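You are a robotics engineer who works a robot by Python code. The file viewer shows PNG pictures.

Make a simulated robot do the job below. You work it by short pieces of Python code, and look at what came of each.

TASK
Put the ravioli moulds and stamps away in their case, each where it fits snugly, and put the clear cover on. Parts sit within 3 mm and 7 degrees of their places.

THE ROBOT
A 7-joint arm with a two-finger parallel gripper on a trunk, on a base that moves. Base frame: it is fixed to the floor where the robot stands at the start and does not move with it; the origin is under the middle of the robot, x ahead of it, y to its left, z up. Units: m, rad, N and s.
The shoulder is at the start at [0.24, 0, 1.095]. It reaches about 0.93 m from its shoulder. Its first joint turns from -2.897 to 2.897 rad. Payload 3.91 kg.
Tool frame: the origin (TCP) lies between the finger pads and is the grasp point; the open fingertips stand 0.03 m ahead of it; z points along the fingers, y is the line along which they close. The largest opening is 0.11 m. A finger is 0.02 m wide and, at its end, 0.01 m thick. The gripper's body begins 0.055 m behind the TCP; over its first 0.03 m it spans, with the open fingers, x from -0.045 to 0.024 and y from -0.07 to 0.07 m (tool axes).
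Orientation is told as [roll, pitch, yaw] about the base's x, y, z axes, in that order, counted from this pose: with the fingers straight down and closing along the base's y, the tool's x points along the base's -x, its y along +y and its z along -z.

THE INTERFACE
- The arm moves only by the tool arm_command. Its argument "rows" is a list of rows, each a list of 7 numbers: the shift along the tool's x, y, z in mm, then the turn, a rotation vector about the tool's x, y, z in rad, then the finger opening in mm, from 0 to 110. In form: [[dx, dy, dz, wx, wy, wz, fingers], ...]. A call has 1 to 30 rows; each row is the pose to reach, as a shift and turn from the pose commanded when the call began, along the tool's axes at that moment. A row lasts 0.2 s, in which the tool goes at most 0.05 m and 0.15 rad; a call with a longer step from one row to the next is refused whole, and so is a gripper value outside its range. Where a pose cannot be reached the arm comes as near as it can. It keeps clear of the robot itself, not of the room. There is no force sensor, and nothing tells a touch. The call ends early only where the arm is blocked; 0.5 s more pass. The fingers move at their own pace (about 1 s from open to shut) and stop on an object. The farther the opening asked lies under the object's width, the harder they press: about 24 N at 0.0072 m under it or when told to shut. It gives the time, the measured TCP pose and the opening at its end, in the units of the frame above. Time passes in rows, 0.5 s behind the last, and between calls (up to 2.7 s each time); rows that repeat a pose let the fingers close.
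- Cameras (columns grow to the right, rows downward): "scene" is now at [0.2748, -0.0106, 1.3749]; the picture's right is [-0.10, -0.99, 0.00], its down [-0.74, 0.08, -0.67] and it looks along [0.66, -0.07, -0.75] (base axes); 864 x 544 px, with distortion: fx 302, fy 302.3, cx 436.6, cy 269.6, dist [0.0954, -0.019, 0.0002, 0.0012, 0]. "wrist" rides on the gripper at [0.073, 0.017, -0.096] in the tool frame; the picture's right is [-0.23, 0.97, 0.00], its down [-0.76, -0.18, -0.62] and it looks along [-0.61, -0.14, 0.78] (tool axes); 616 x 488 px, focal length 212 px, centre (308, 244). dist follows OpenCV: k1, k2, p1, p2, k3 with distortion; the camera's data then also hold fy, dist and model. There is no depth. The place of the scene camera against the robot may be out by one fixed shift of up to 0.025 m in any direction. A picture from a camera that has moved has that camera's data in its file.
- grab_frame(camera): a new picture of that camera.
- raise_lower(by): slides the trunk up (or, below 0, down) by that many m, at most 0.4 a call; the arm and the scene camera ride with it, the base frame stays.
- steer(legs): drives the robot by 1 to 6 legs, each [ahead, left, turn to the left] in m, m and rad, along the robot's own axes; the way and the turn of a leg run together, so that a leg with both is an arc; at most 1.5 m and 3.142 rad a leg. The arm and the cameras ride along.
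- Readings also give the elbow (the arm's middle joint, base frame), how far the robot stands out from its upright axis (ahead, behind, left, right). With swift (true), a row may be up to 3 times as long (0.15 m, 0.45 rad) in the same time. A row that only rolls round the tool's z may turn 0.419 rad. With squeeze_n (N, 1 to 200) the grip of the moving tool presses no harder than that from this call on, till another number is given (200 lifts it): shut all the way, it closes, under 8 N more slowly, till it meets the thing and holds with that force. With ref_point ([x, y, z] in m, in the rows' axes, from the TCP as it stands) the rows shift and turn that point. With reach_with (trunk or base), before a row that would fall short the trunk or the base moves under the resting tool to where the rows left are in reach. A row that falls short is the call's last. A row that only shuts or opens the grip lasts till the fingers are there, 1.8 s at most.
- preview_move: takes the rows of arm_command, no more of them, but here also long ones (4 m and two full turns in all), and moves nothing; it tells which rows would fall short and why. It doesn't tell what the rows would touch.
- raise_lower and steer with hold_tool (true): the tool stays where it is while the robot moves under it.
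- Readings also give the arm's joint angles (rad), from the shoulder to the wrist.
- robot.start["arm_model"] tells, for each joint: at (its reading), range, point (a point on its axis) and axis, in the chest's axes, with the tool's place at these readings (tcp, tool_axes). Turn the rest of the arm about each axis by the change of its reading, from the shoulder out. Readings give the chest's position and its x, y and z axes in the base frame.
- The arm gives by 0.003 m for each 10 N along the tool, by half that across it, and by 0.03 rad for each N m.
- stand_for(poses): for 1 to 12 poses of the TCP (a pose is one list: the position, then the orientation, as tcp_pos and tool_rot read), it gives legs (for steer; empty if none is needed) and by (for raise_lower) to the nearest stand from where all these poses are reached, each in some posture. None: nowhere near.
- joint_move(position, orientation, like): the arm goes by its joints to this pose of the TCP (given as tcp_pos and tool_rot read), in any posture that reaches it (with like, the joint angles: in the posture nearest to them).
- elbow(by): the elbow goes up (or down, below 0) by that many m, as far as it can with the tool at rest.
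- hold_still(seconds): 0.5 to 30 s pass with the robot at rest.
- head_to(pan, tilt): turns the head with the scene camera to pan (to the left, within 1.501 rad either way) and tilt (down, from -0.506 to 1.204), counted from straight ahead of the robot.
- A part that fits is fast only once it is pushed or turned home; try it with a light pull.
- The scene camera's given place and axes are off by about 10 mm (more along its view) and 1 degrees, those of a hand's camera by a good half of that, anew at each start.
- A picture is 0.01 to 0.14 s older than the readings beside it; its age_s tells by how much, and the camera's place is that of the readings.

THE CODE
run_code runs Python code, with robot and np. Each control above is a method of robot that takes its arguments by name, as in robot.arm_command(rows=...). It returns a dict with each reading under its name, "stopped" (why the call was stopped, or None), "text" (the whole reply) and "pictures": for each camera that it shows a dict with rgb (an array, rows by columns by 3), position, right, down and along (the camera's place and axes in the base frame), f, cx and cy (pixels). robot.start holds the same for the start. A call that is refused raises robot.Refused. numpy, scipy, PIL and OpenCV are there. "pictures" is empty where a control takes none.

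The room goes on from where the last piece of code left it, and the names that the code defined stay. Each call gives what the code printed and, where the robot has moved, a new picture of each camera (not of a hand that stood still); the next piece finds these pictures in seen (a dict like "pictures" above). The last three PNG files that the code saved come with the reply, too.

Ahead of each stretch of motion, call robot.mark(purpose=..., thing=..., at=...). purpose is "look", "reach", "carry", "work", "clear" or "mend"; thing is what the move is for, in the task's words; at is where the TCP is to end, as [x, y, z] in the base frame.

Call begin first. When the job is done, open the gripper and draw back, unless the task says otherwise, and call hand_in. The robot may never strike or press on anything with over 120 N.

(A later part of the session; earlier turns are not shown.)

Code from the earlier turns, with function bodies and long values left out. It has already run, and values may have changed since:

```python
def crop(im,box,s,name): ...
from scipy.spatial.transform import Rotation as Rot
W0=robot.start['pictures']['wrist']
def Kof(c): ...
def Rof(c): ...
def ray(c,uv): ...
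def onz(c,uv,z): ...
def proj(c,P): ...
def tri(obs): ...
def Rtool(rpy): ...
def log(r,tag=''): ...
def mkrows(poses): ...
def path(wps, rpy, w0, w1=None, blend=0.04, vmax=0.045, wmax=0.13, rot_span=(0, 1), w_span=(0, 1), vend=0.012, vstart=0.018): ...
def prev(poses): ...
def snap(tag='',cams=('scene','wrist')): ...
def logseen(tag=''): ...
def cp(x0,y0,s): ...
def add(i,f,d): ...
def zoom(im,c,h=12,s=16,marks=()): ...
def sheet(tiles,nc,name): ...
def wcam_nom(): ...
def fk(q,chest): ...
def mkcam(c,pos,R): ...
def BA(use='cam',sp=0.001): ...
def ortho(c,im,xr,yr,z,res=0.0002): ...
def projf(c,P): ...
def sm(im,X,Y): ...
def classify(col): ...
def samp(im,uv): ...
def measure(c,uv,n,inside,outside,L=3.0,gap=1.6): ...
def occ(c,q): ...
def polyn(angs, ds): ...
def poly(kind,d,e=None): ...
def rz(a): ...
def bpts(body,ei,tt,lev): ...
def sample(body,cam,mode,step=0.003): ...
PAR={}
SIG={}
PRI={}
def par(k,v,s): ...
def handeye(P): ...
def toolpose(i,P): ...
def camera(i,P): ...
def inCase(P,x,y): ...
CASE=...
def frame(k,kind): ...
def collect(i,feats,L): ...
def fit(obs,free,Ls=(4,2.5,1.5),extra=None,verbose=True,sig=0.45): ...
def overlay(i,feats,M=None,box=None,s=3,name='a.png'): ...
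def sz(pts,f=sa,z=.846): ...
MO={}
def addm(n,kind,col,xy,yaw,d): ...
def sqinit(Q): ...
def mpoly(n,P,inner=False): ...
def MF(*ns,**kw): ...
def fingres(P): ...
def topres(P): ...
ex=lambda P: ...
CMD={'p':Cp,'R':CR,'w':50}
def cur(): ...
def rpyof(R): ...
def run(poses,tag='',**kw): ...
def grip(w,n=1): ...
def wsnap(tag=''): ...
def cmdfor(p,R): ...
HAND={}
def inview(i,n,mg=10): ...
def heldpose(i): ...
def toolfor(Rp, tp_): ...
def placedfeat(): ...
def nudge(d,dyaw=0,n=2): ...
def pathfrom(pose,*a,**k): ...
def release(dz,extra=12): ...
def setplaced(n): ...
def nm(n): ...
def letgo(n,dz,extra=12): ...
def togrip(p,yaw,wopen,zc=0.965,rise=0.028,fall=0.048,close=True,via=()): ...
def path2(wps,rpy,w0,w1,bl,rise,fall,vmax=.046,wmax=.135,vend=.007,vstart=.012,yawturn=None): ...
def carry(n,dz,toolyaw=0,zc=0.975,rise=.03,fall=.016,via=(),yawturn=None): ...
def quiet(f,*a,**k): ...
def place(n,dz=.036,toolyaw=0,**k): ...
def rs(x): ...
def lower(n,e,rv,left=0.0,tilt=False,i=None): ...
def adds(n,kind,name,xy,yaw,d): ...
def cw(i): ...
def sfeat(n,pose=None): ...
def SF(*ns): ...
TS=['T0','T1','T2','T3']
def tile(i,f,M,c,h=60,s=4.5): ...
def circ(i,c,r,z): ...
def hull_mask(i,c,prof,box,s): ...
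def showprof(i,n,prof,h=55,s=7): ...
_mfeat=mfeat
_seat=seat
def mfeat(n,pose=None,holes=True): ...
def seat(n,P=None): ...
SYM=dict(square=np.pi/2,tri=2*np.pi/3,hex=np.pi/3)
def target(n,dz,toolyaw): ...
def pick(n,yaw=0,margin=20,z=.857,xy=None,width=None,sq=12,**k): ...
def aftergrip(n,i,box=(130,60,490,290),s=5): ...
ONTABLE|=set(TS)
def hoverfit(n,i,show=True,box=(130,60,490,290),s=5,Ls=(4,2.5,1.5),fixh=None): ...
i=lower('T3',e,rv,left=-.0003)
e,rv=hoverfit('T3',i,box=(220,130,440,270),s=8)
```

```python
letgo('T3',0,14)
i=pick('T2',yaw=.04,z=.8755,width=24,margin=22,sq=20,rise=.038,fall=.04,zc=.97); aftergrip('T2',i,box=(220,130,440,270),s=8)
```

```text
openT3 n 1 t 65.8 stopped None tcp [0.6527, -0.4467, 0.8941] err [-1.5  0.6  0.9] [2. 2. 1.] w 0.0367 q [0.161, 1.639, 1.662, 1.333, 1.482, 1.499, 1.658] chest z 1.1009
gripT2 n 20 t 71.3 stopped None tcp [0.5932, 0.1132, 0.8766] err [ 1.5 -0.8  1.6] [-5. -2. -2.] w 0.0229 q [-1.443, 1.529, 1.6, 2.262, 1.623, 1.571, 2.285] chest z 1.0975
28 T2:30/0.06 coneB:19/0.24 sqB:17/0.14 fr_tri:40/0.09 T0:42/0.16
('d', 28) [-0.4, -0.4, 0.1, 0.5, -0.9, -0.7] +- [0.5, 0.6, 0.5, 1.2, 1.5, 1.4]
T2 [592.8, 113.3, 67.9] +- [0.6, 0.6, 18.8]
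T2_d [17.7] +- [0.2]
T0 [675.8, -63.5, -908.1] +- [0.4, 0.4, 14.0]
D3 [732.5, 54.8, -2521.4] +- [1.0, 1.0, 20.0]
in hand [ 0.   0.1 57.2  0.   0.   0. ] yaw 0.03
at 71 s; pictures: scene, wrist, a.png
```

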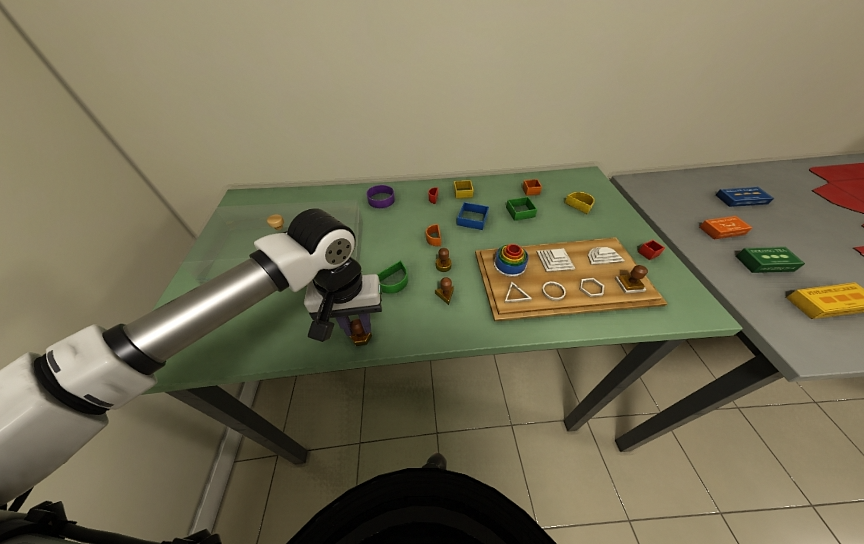

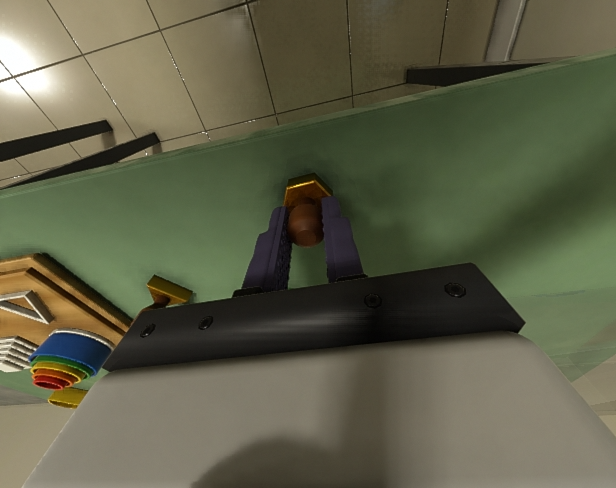

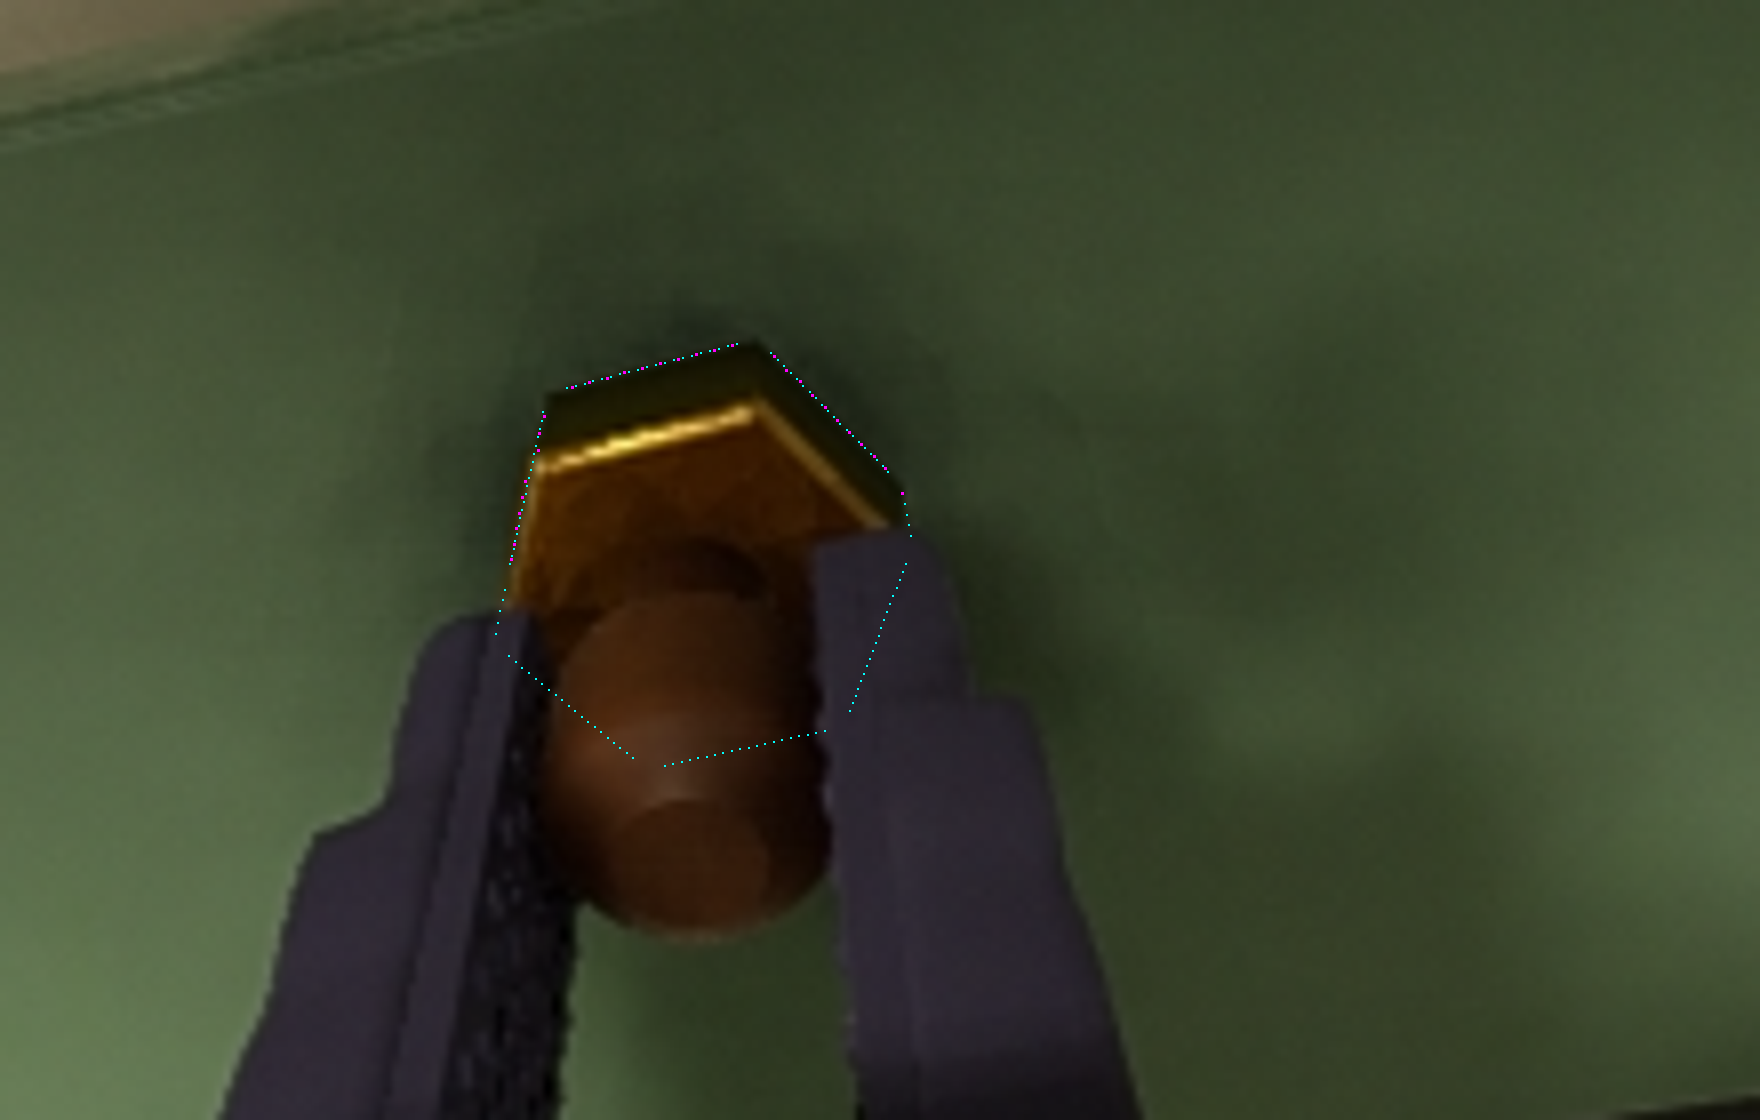

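```python
SB=dict(box=(220,130,440,270),s=8)
i=carry('T2',.013,0,zc=.98,rise=.035,fall=.025); e,rv=hoverfit('T2',i,**SB)
```

```text
hoverT2 n 17 t 75.0 stopped None tcp [0.6507, -0.3693, 0.908] err [-0.1 -1.2 -0.7] [-4.  0. -1.] w 0.0228 q [-0.068, 1.681, 1.639, 1.602, 1.468, 1.496, 1.625] chest z 1.0974
29 plate:72/0.97 coneB:24/0.16 sqB:33/0.13 halfB:8/0.27 fr_tri:54/0.12 fr_round:32/0.25 fr_hex:19/0.08 fr_square:12/0.19
('d', 29) [-0.0, -0.9, 1.1, 0.1, 0.4, 0.4] +- [0.1, 0.1, 0.1, 0.8, 1.4, 0.7]
PART minus SEAT mm [-0.1 -2.4 13.4] rot mrad [-4. -1. -3.]  tool minus cmd [ 0.4 -2.7  0.9]
at 75 s; pictures: scene, wrist, a.png
```

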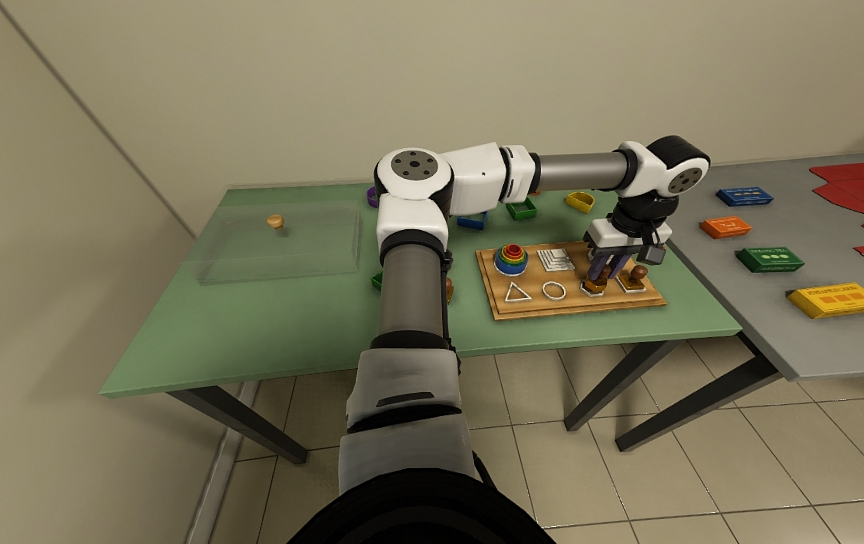

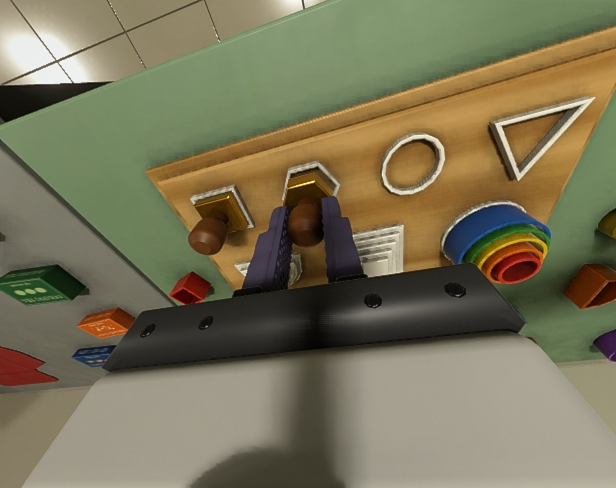

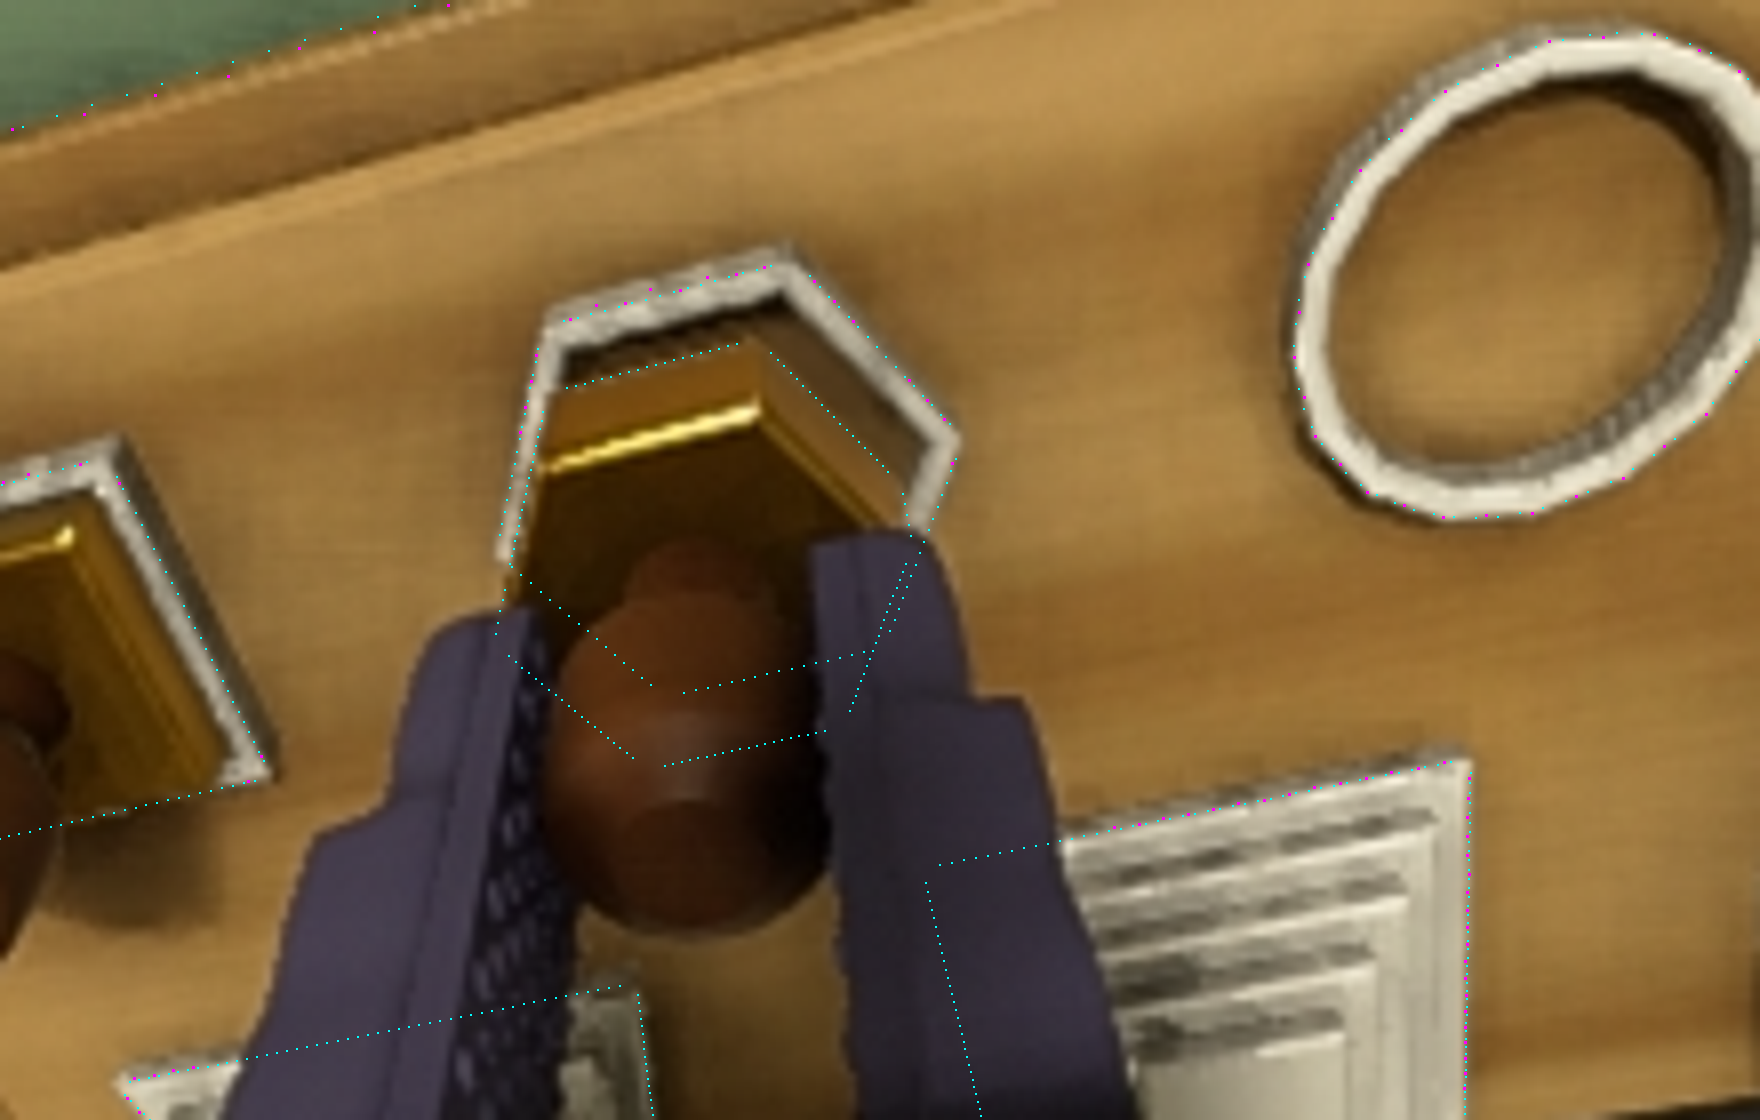

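```python
i=lower('T2',e,rv,left=0); e,rv=hoverfit('T2',i,**SB)
```

```text
seatT2 n 4 t 76.1 stopped None tcp [0.6521, -0.3664, 0.8954] err [1.3 0.3 0.1] [-4.  0. -4.] w 0.0228 q [-0.073, 1.665, 1.655, 1.611, 1.484, 1.478, 1.623] chest z 1.0976
30 plate:63/0.87 coneB:24/0.24 sqB:25/0.17 halfB:10/0.25 fr_tri:54/0.12 fr_round:32/0.26 fr_hex:12/0.09 fr_square:14/0.15
('d', 30) [-0.6, -0.5, 0.4, -1.7, -0.5, -0.1] +- [0.1, 0.1, 0.1, 0.8, 1.3, 0.6]
PART minus SEAT mm [-0.2  0.6 -0. ] rot mrad [-4. -0. -3.]  tool minus cmd [ 0.2 -1.   0.9]
at 76 s; pictures: scene, wrist, a.png
```

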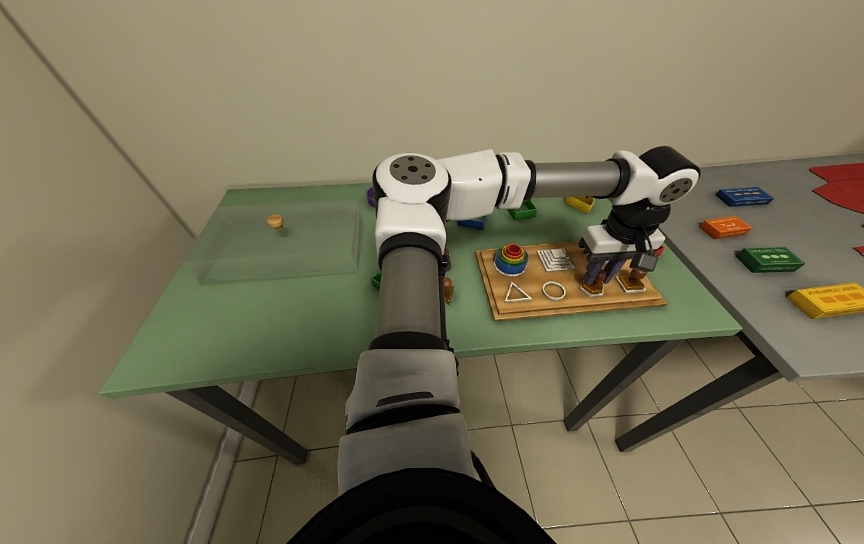

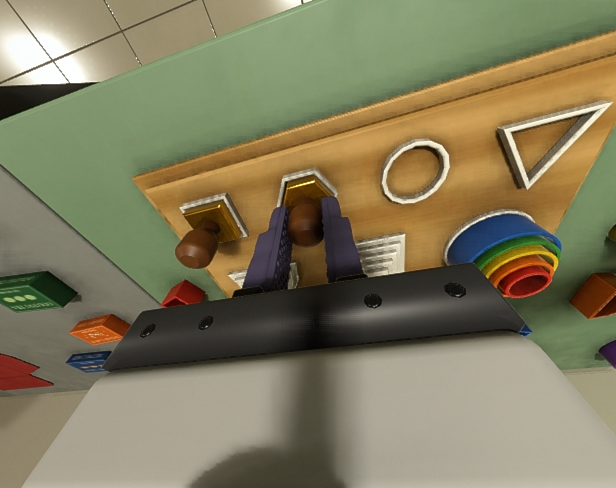

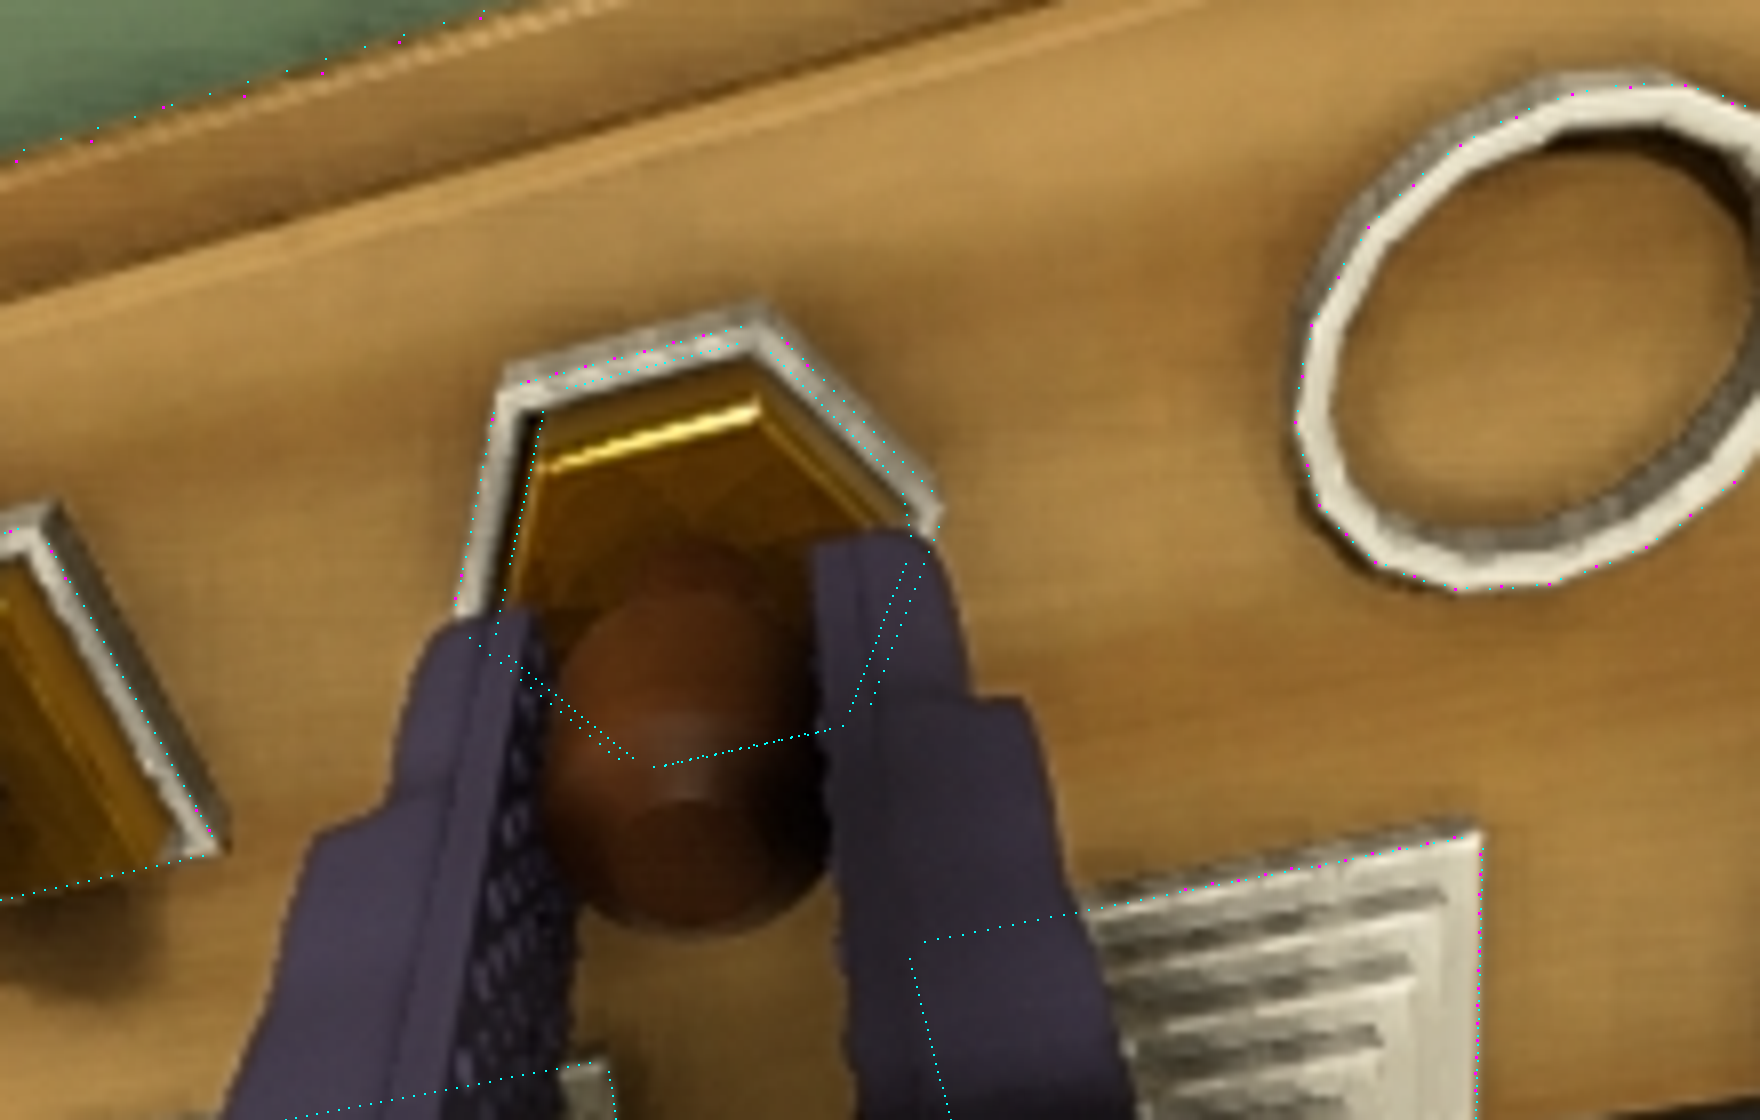

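```python
letgo('T2',0,14)
i=pick('T1',yaw=0,z=.8755,width=24,margin=22,sq=20,rise=.038,fall=.04,zc=.965); aftergrip('T1',i,**SB)
```

```text
openT2 n 1 t 76.9 stopped None tcp [0.6512, -0.3676, 0.8946] err [ 0.4 -0.9 -0.7] [-5.  0.  2.] w 0.0366 q [-0.073, 1.665, 1.656, 1.611, 1.485, 1.477, 1.614] chest z 1.0975
gripT1 n 14 t 81.1 stopped None tcp [0.7622, -0.0701, 0.8762] err [-2.3 -1.2  1.2] [-2. -2. -2.] w 0.0227 q [-0.717, 1.609, 1.648, 1.709, 1.546, 1.489, 2.155] chest z 1.0975
31 T1:17/0.19 coneB:24/0.21 sqB:7/0.07 fr_tri:16/0.12 T0:23/0.13 D3:65/0.17 D3h:36/0.47
('d', 31) [-0.5, -0.5, 0.1, 1.8, -0.8, -1.1] +- [0.2, 0.3, 0.2, 1.0, 1.5, 1.3]
T1 [765.1, -70.2, -0.0] +- [0.5, 0.4, 0.1]
T1_d [18.7] +- [0.4]
T0 [676.2, -63.8, -907.2] +- [0.2, 0.3, 7.5]
D3 [733.2, 55.0, -2523.0] +- [0.4, 0.4, 4.6]
D1 [862.2, -62.0, 1580.1] +- [1.0, 1.0, 20.0]
in hand [-3.4 -0.  56.9  0.   0.   0. ] yaw 0.005
at 81 s; pictures: scene, wrist, a.png
```

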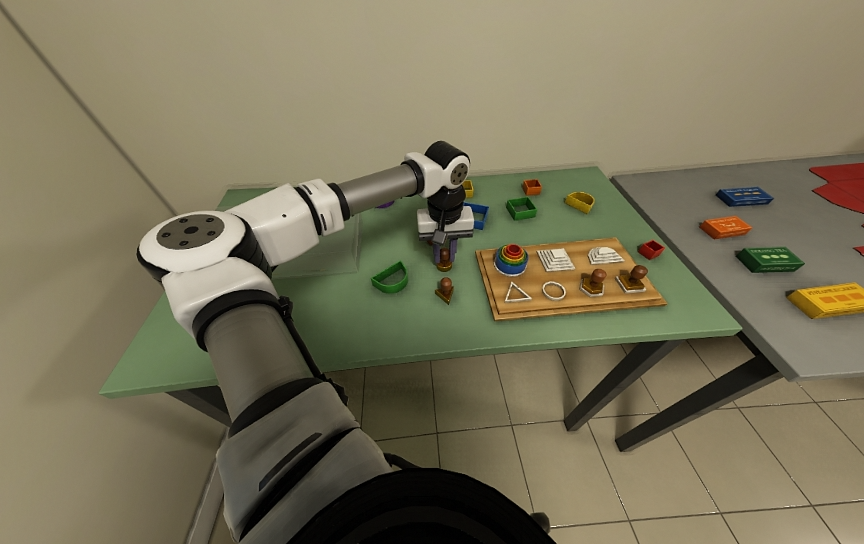

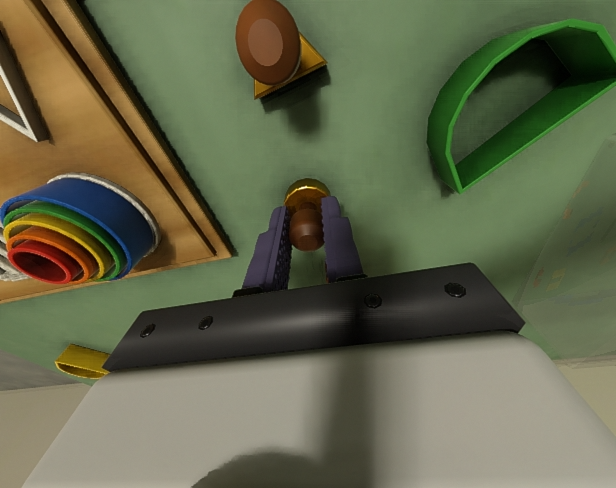

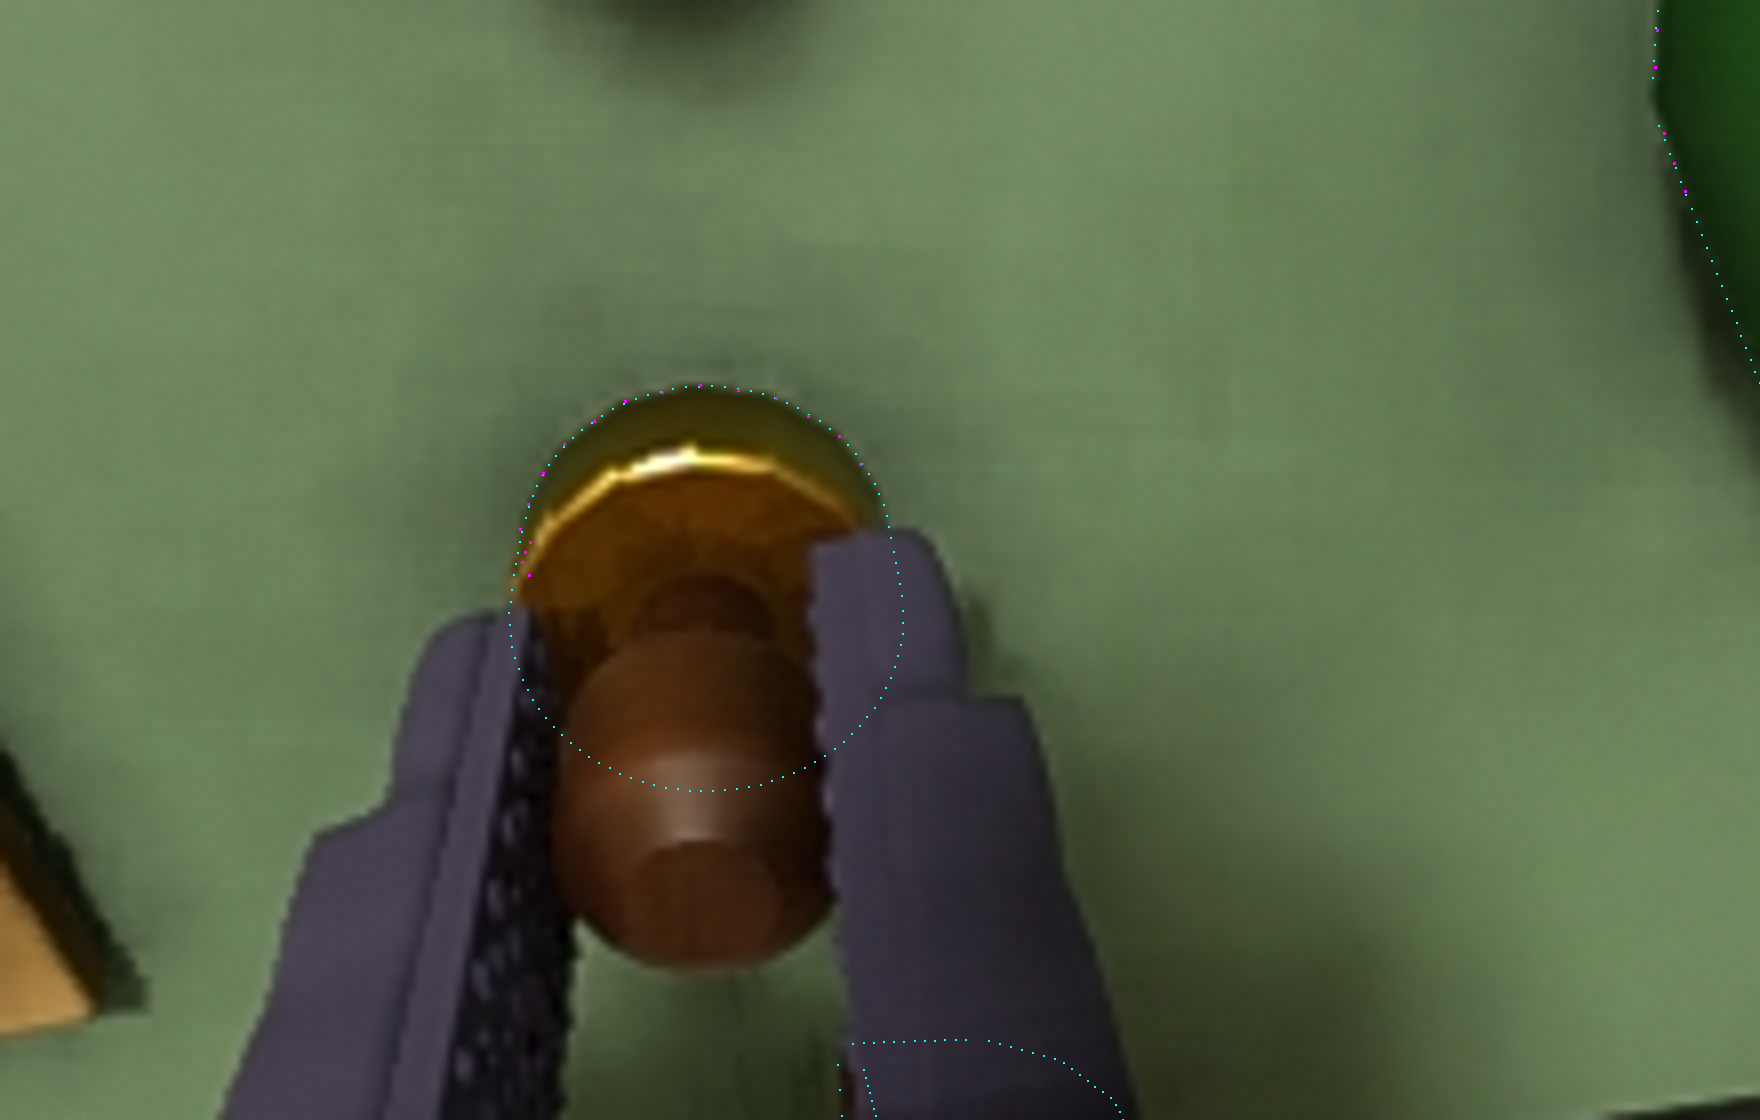

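```python
f8=cp(220,130,8)
Q=onz(cw(31),[f8(*p) for p in [(545,520),(612,473),(692,450),(775,466),(845,513)]],PAR['zt'][0]+.0122)[:,:2]-PAR['T1'][:2]
a1=np.degrees(np.arctan2(Q[:,1],Q[:,0]))%360; print(a1.round(1),(a1%22.5).round(1))
Q=onz(cw(30),[f8(*p) for p in [(1572,92),(1686,85),(1320,507),(1378,565),(1458,591),(1552,585),(1296,420),(1310,325)]],PAR['zt'][0]+.0257)[:,:2]-seat('T1')[1][:2]
a2=np.degrees(np.arctan2(Q[:,1],Q[:,0]))%360; print(a2.round(1),(a2%22.5).round(1))
cm=lambda a:np.angle(np.exp(16j*np.radians(a)).sum())/16
dy=(cm(a2)-cm(a1)+np.pi/16)%(np.pi/8)-np.pi/16; print(dy)
i=carry('T1',.013,rpyof(toolpose(31,PAR)[1])[2]+dy,zc=.985,rise=.055,fall=.045); e,rv=hoverfit('T1',i,**SB)
```

```text
[219.9 195.2 170.7 145.8 119.3] [17.4 15.2 13.2 10.8  6.8]
[181.1 158.4 294.4 317.5 339.7   2.  270.5 248.5] [1.1 0.9 1.9 2.5 2.2 2.  0.5 1. ]
0.19194016097574407
hoverT1 n 12 t 84.0 stopped None tcp [0.646, -0.2889, 0.9084] err [0.1 0.1 0. ] [ 1.  2. -2.] w 0.0227 q [-0.283, 1.71, 1.642, 1.815, 1.454, 1.478, 1.435] chest z 1.0975
32 plate:81/0.53 coneB:18/0.33 sqB:4/0.14 halfB:45/0.26 fr_tri:54/0.10 fr_round:13/0.20 fr_hex:19/0.08 fr_square:20/0.07
('d', 32) [0.0, -1.5, 0.4, -1.2, 1.5, -0.6] +- [0.1, 0.1, 0.1, 0.8, 1.3, 0.6]
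PART minus SEAT mm [-0.9 -0.  12.3] rot mrad [3. 1. 0.]  tool minus cmd [-0.3 -0.7 -0.2]
at 84 s; pictures: scene, wrist, a.png
```

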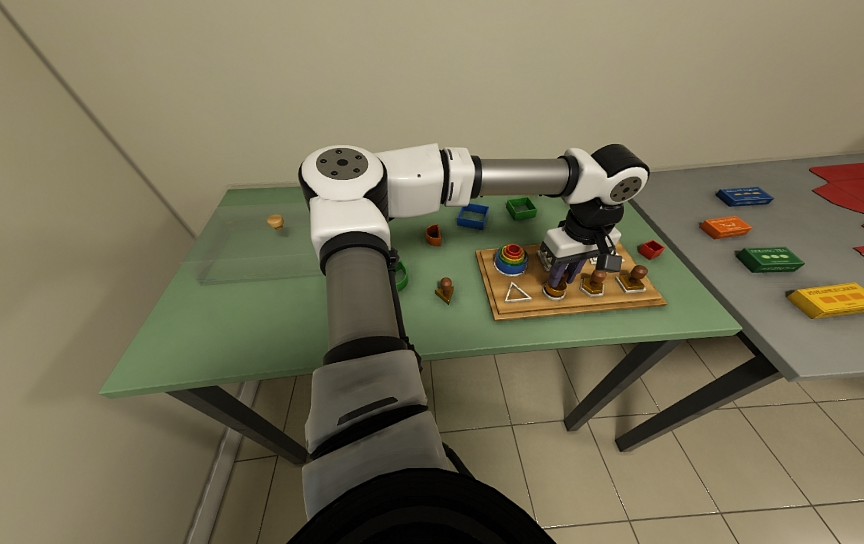

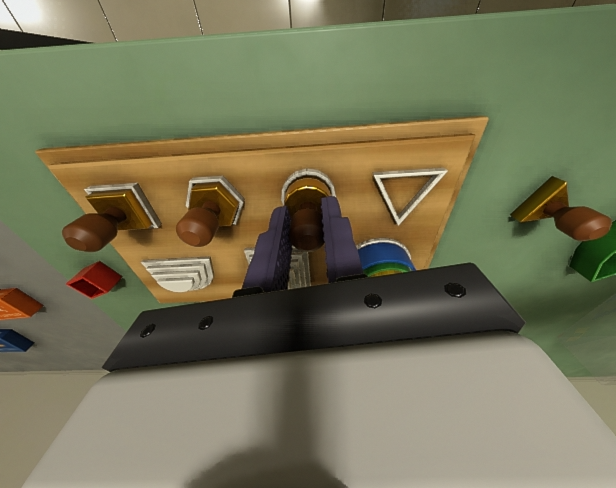

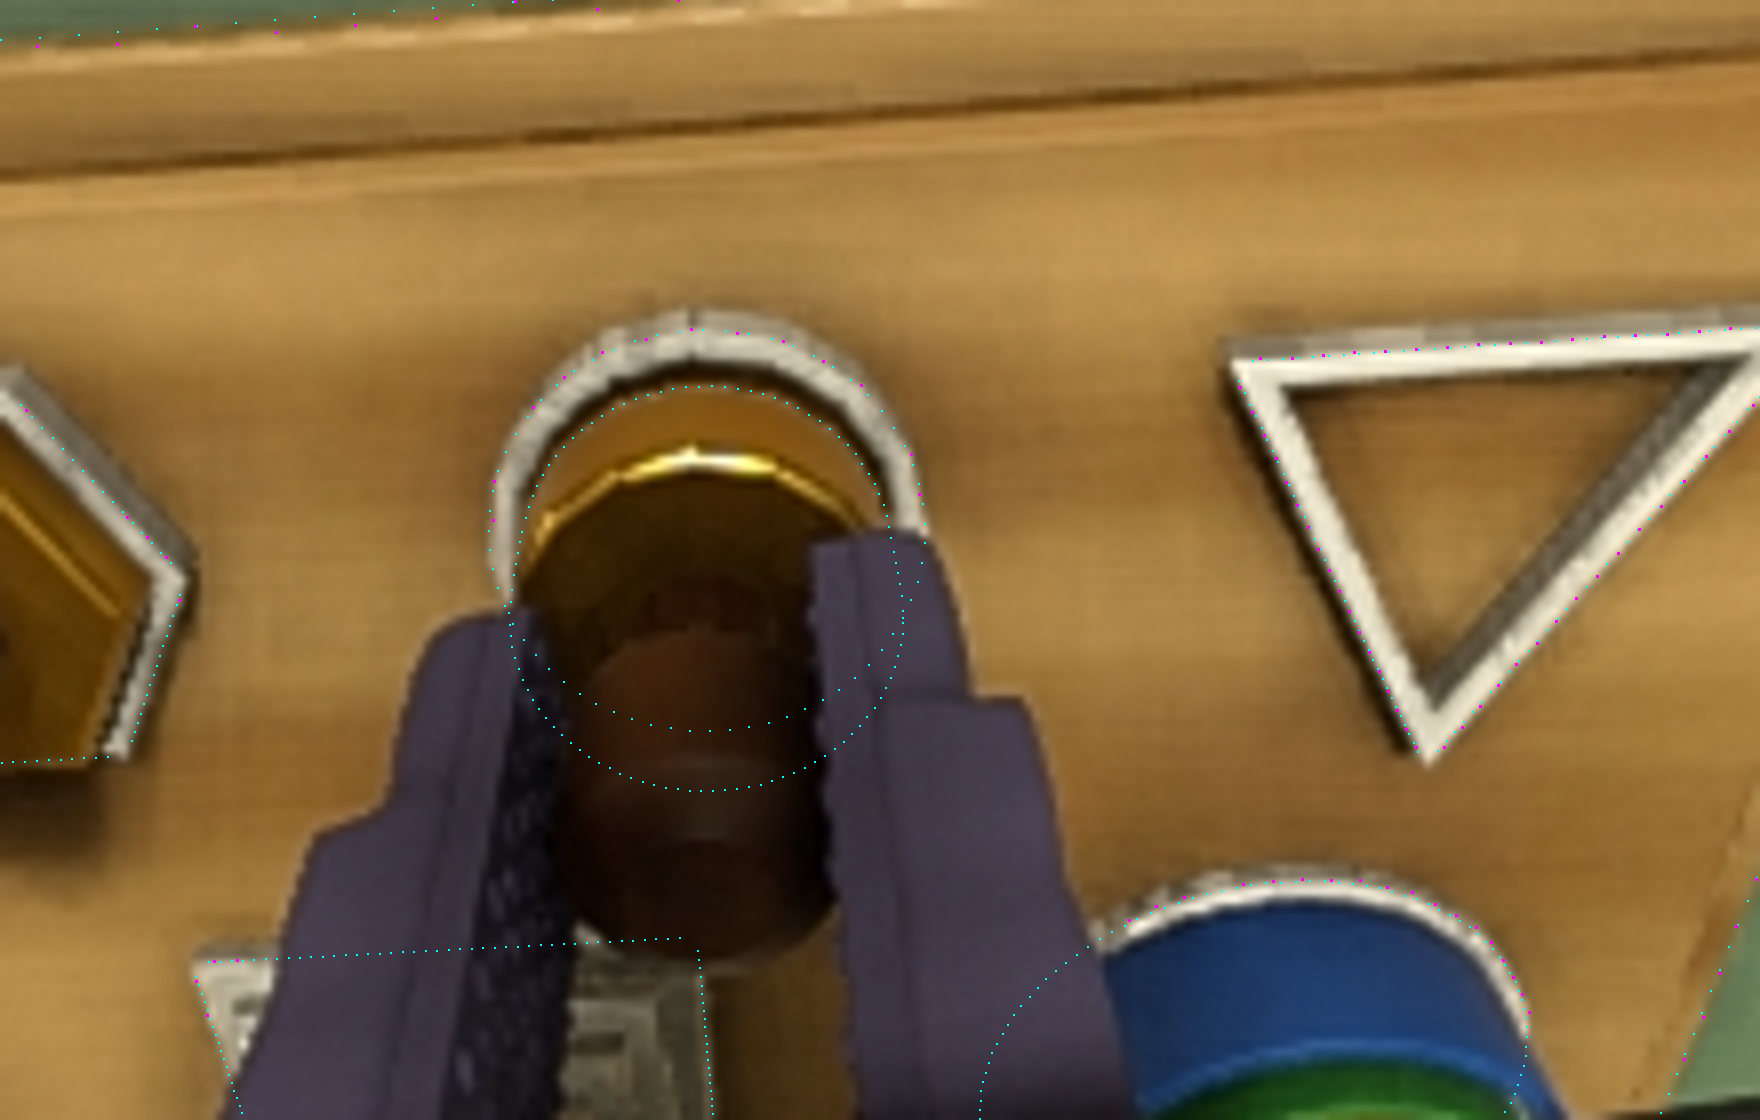

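```python
t_,R_=handeye(PAR); ct=mkcam(W0,t_,R_)
for uv,h in [((688,868),(.0006,-.0002,.0559)),((690,857),(0,.0001,.0572)),((706,895),(-.0034,0,.0569))]:
    print(((onz(ct,f8(*uv),h[2]-.0545)[0]-h)*1000).round(1))
Q=onz(cw(31),[f8(*p) for p in [(545,520),(612,473),(692,450),(775,466),(845,513)]],PAR['zt'][0]+.0122)[:,:2]-PAR['T1'][:2]
print(np.linalg.norm(Q,axis=1),np.linalg.norm(np.diff(Q,axis=0),axis=1))
```

```text
[ -0.1   0.  -54.5]
[  0.5  -0.1 -54.5]
[  0.4   0.4 -54.5]
[0.01839178 0.01769474 0.01775147 0.01732135 0.01719143] [0.00776907 0.00751249 0.00757081 0.00792323]
at 84 s; pictures: none, as the robot has not moved
```

```python
e[0]-=.0002
i=lower('T1',e,rv,left=0); e,rv=hoverfit('T1',i,**SB)
```

```text
seatT1 n 3 t 84.9 stopped None tcp [0.6463, -0.2893, 0.8974] err [-0.3 -0.2  1.3] [ 2.  3. -2.] w 0.0227 q [-0.278, 1.696, 1.662, 1.812, 1.471, 1.464, 1.435] chest z 1.0975
33 plate:74/0.18 coneB:18/0.40 sqB:1/0.24 halfB:38/0.27 fr_tri:54/0.08 fr_round:9/0.22 fr_hex:24/0.07 fr_square:17/0.06
('d', 33) [0.2, -0.3, -0.1, -0.5, 0.4, 0.5] +- [0.1, 0.1, 0.1, 0.8, 1.3, 0.6]
PART minus SEAT mm [-0.  -0.2  0.8] rot mrad [ 4.  3. -0.]  tool minus cmd [-0.1 -0.9  0.6]
at 85 s; pictures: scene, wrist, a.png
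```

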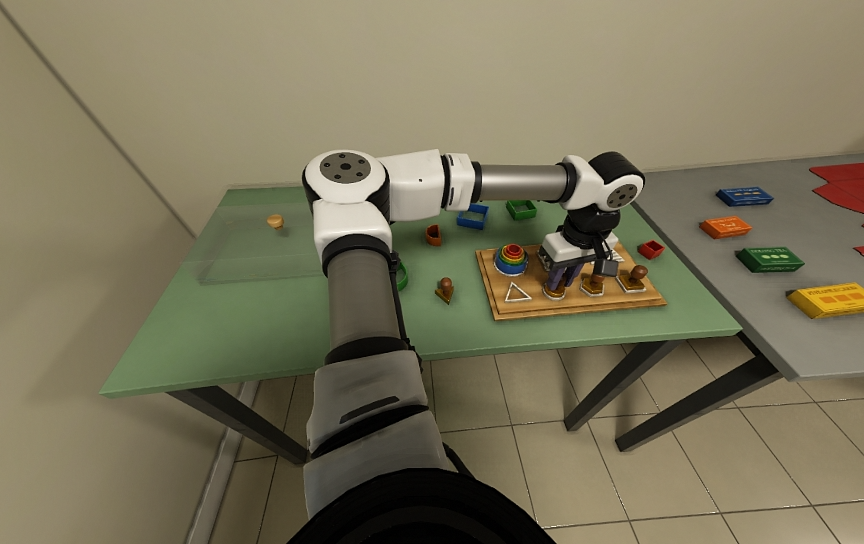

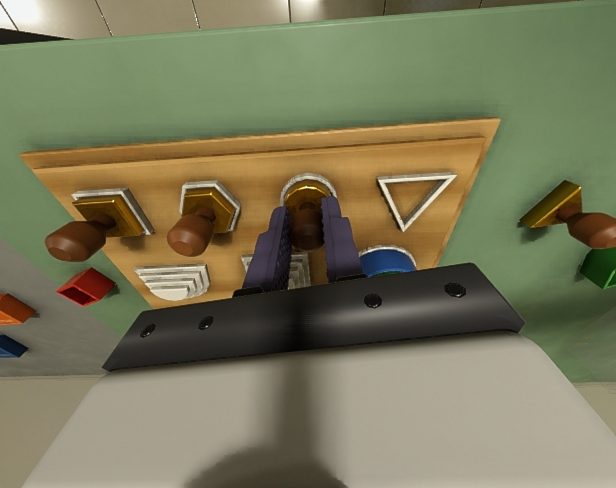

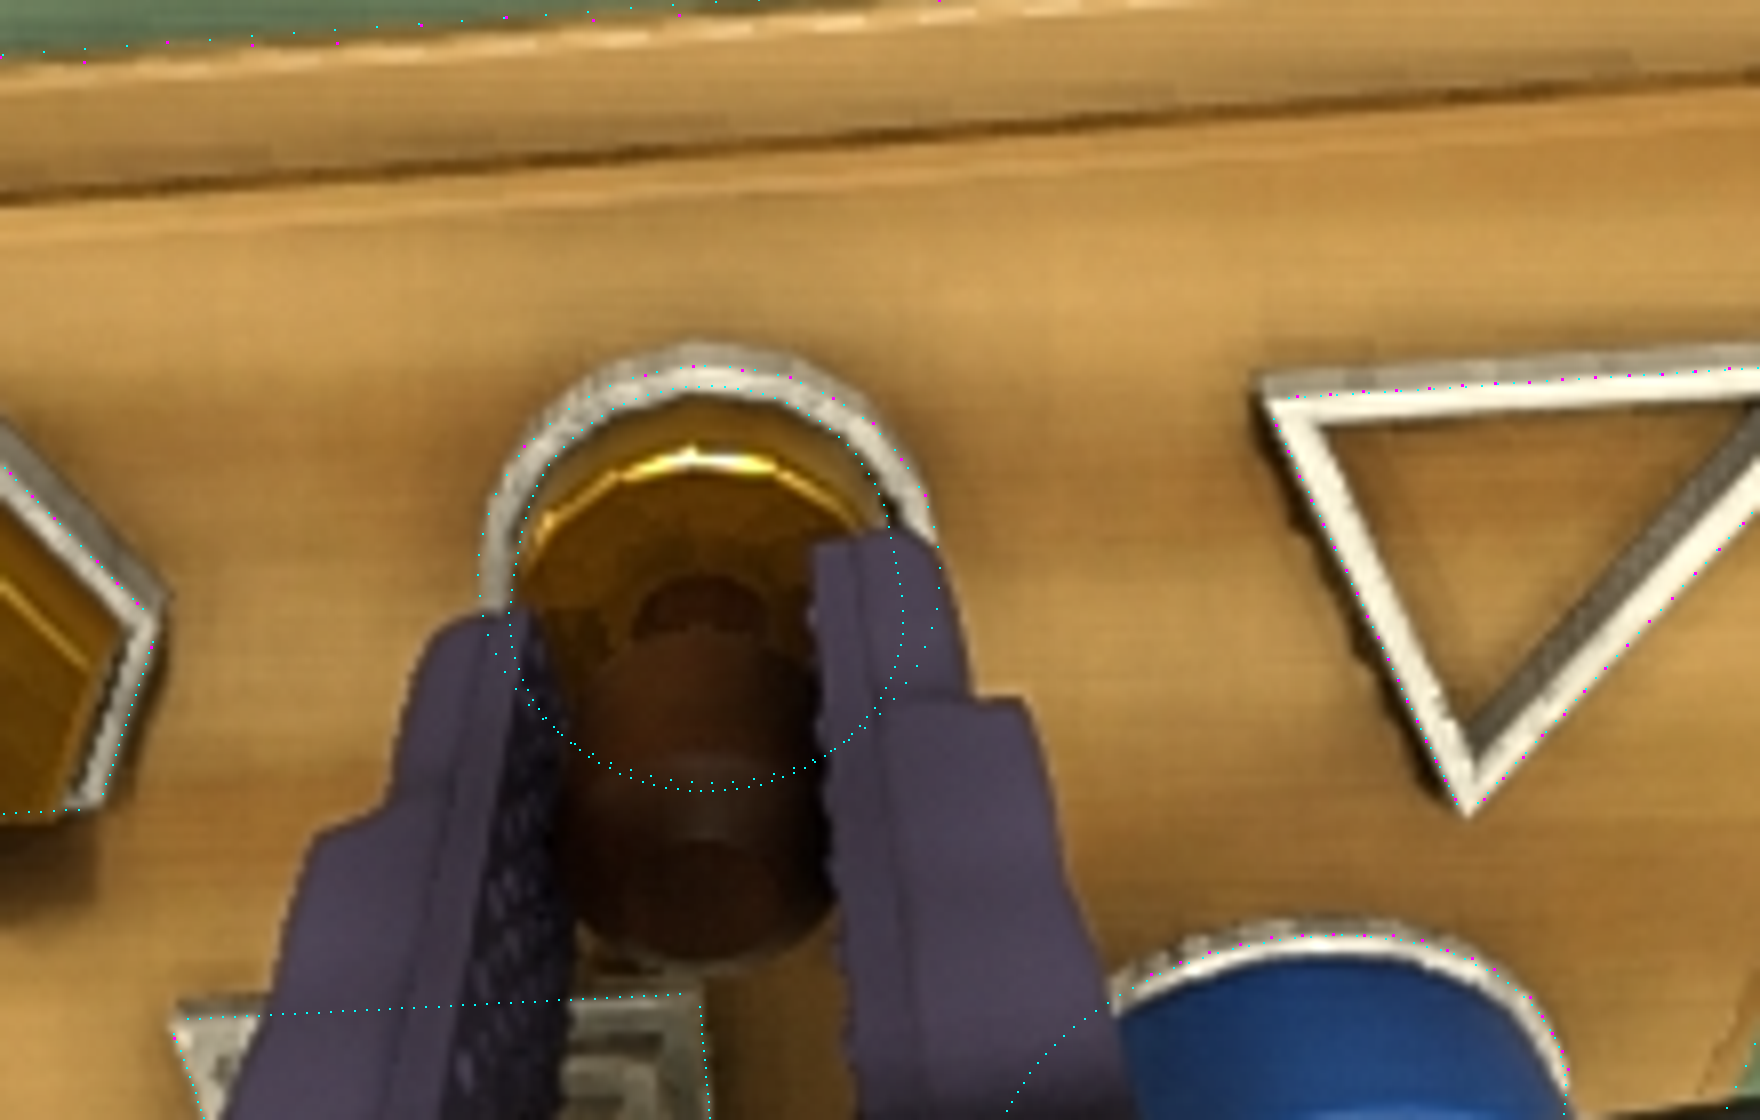

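```python
letgo('T1',0,14)
i=pick('T0',yaw=-.55,z=.8755,width=24,margin=22,sq=20,rise=.038,fall=.04,zc=.96); aftergrip('T0',i,**SB)
```

```text
openT1 n 1 t 85.7 stopped None tcp [0.6462, -0.2893, 0.8975] err [-0.4 -0.2  1.4] [ 1.  2. -2.] w 0.0367 q [-0.278, 1.696, 1.662, 1.812, 1.471, 1.464, 1.435] chest z 1.0975
gripT0 n 12 t 89.6 stopped None tcp [0.6758, -0.0633, 0.8759] err [ 0.1 -0.   0.9] [ 5.  4. -3.] w 0.0225 q [-0.864, 1.597, 1.637, 2.023, 1.578, 1.506, 2.534] chest z 1.0979
34 T0:38/0.14 fr_tri:36/0.06 fr_round:5/0.27 fr_hex:12/0.14 fr_square:15/0.08 R5:37/0.10 D3:74/0.10 D3h:42/0.56
('d', 34) [0.4, 0.5, 0.2, 2.4, 1.8, -0.4] +- [0.2, 0.4, 0.2, 1.1, 1.1, 0.8]
T0 [676.6, -62.2, -906.9] +- [0.3, 0.4, 8.7]
T0_d [12.4] +- [0.1]
R5 [1046.4, 86.4, -0.0] +- [0.8, 0.5, 0.1]
D3 [732.8, 55.2, -2523.8] +- [0.3, 0.4, 3.8]
D1 [862.2, -62.0, 1580.1] +- [1.0, 1.0, 20.0]
in hand [-0.3 -0.1 55.9  0.   0.   0. ] yaw -0.356
at 90 s; pictures: scene, wrist, a.png
```

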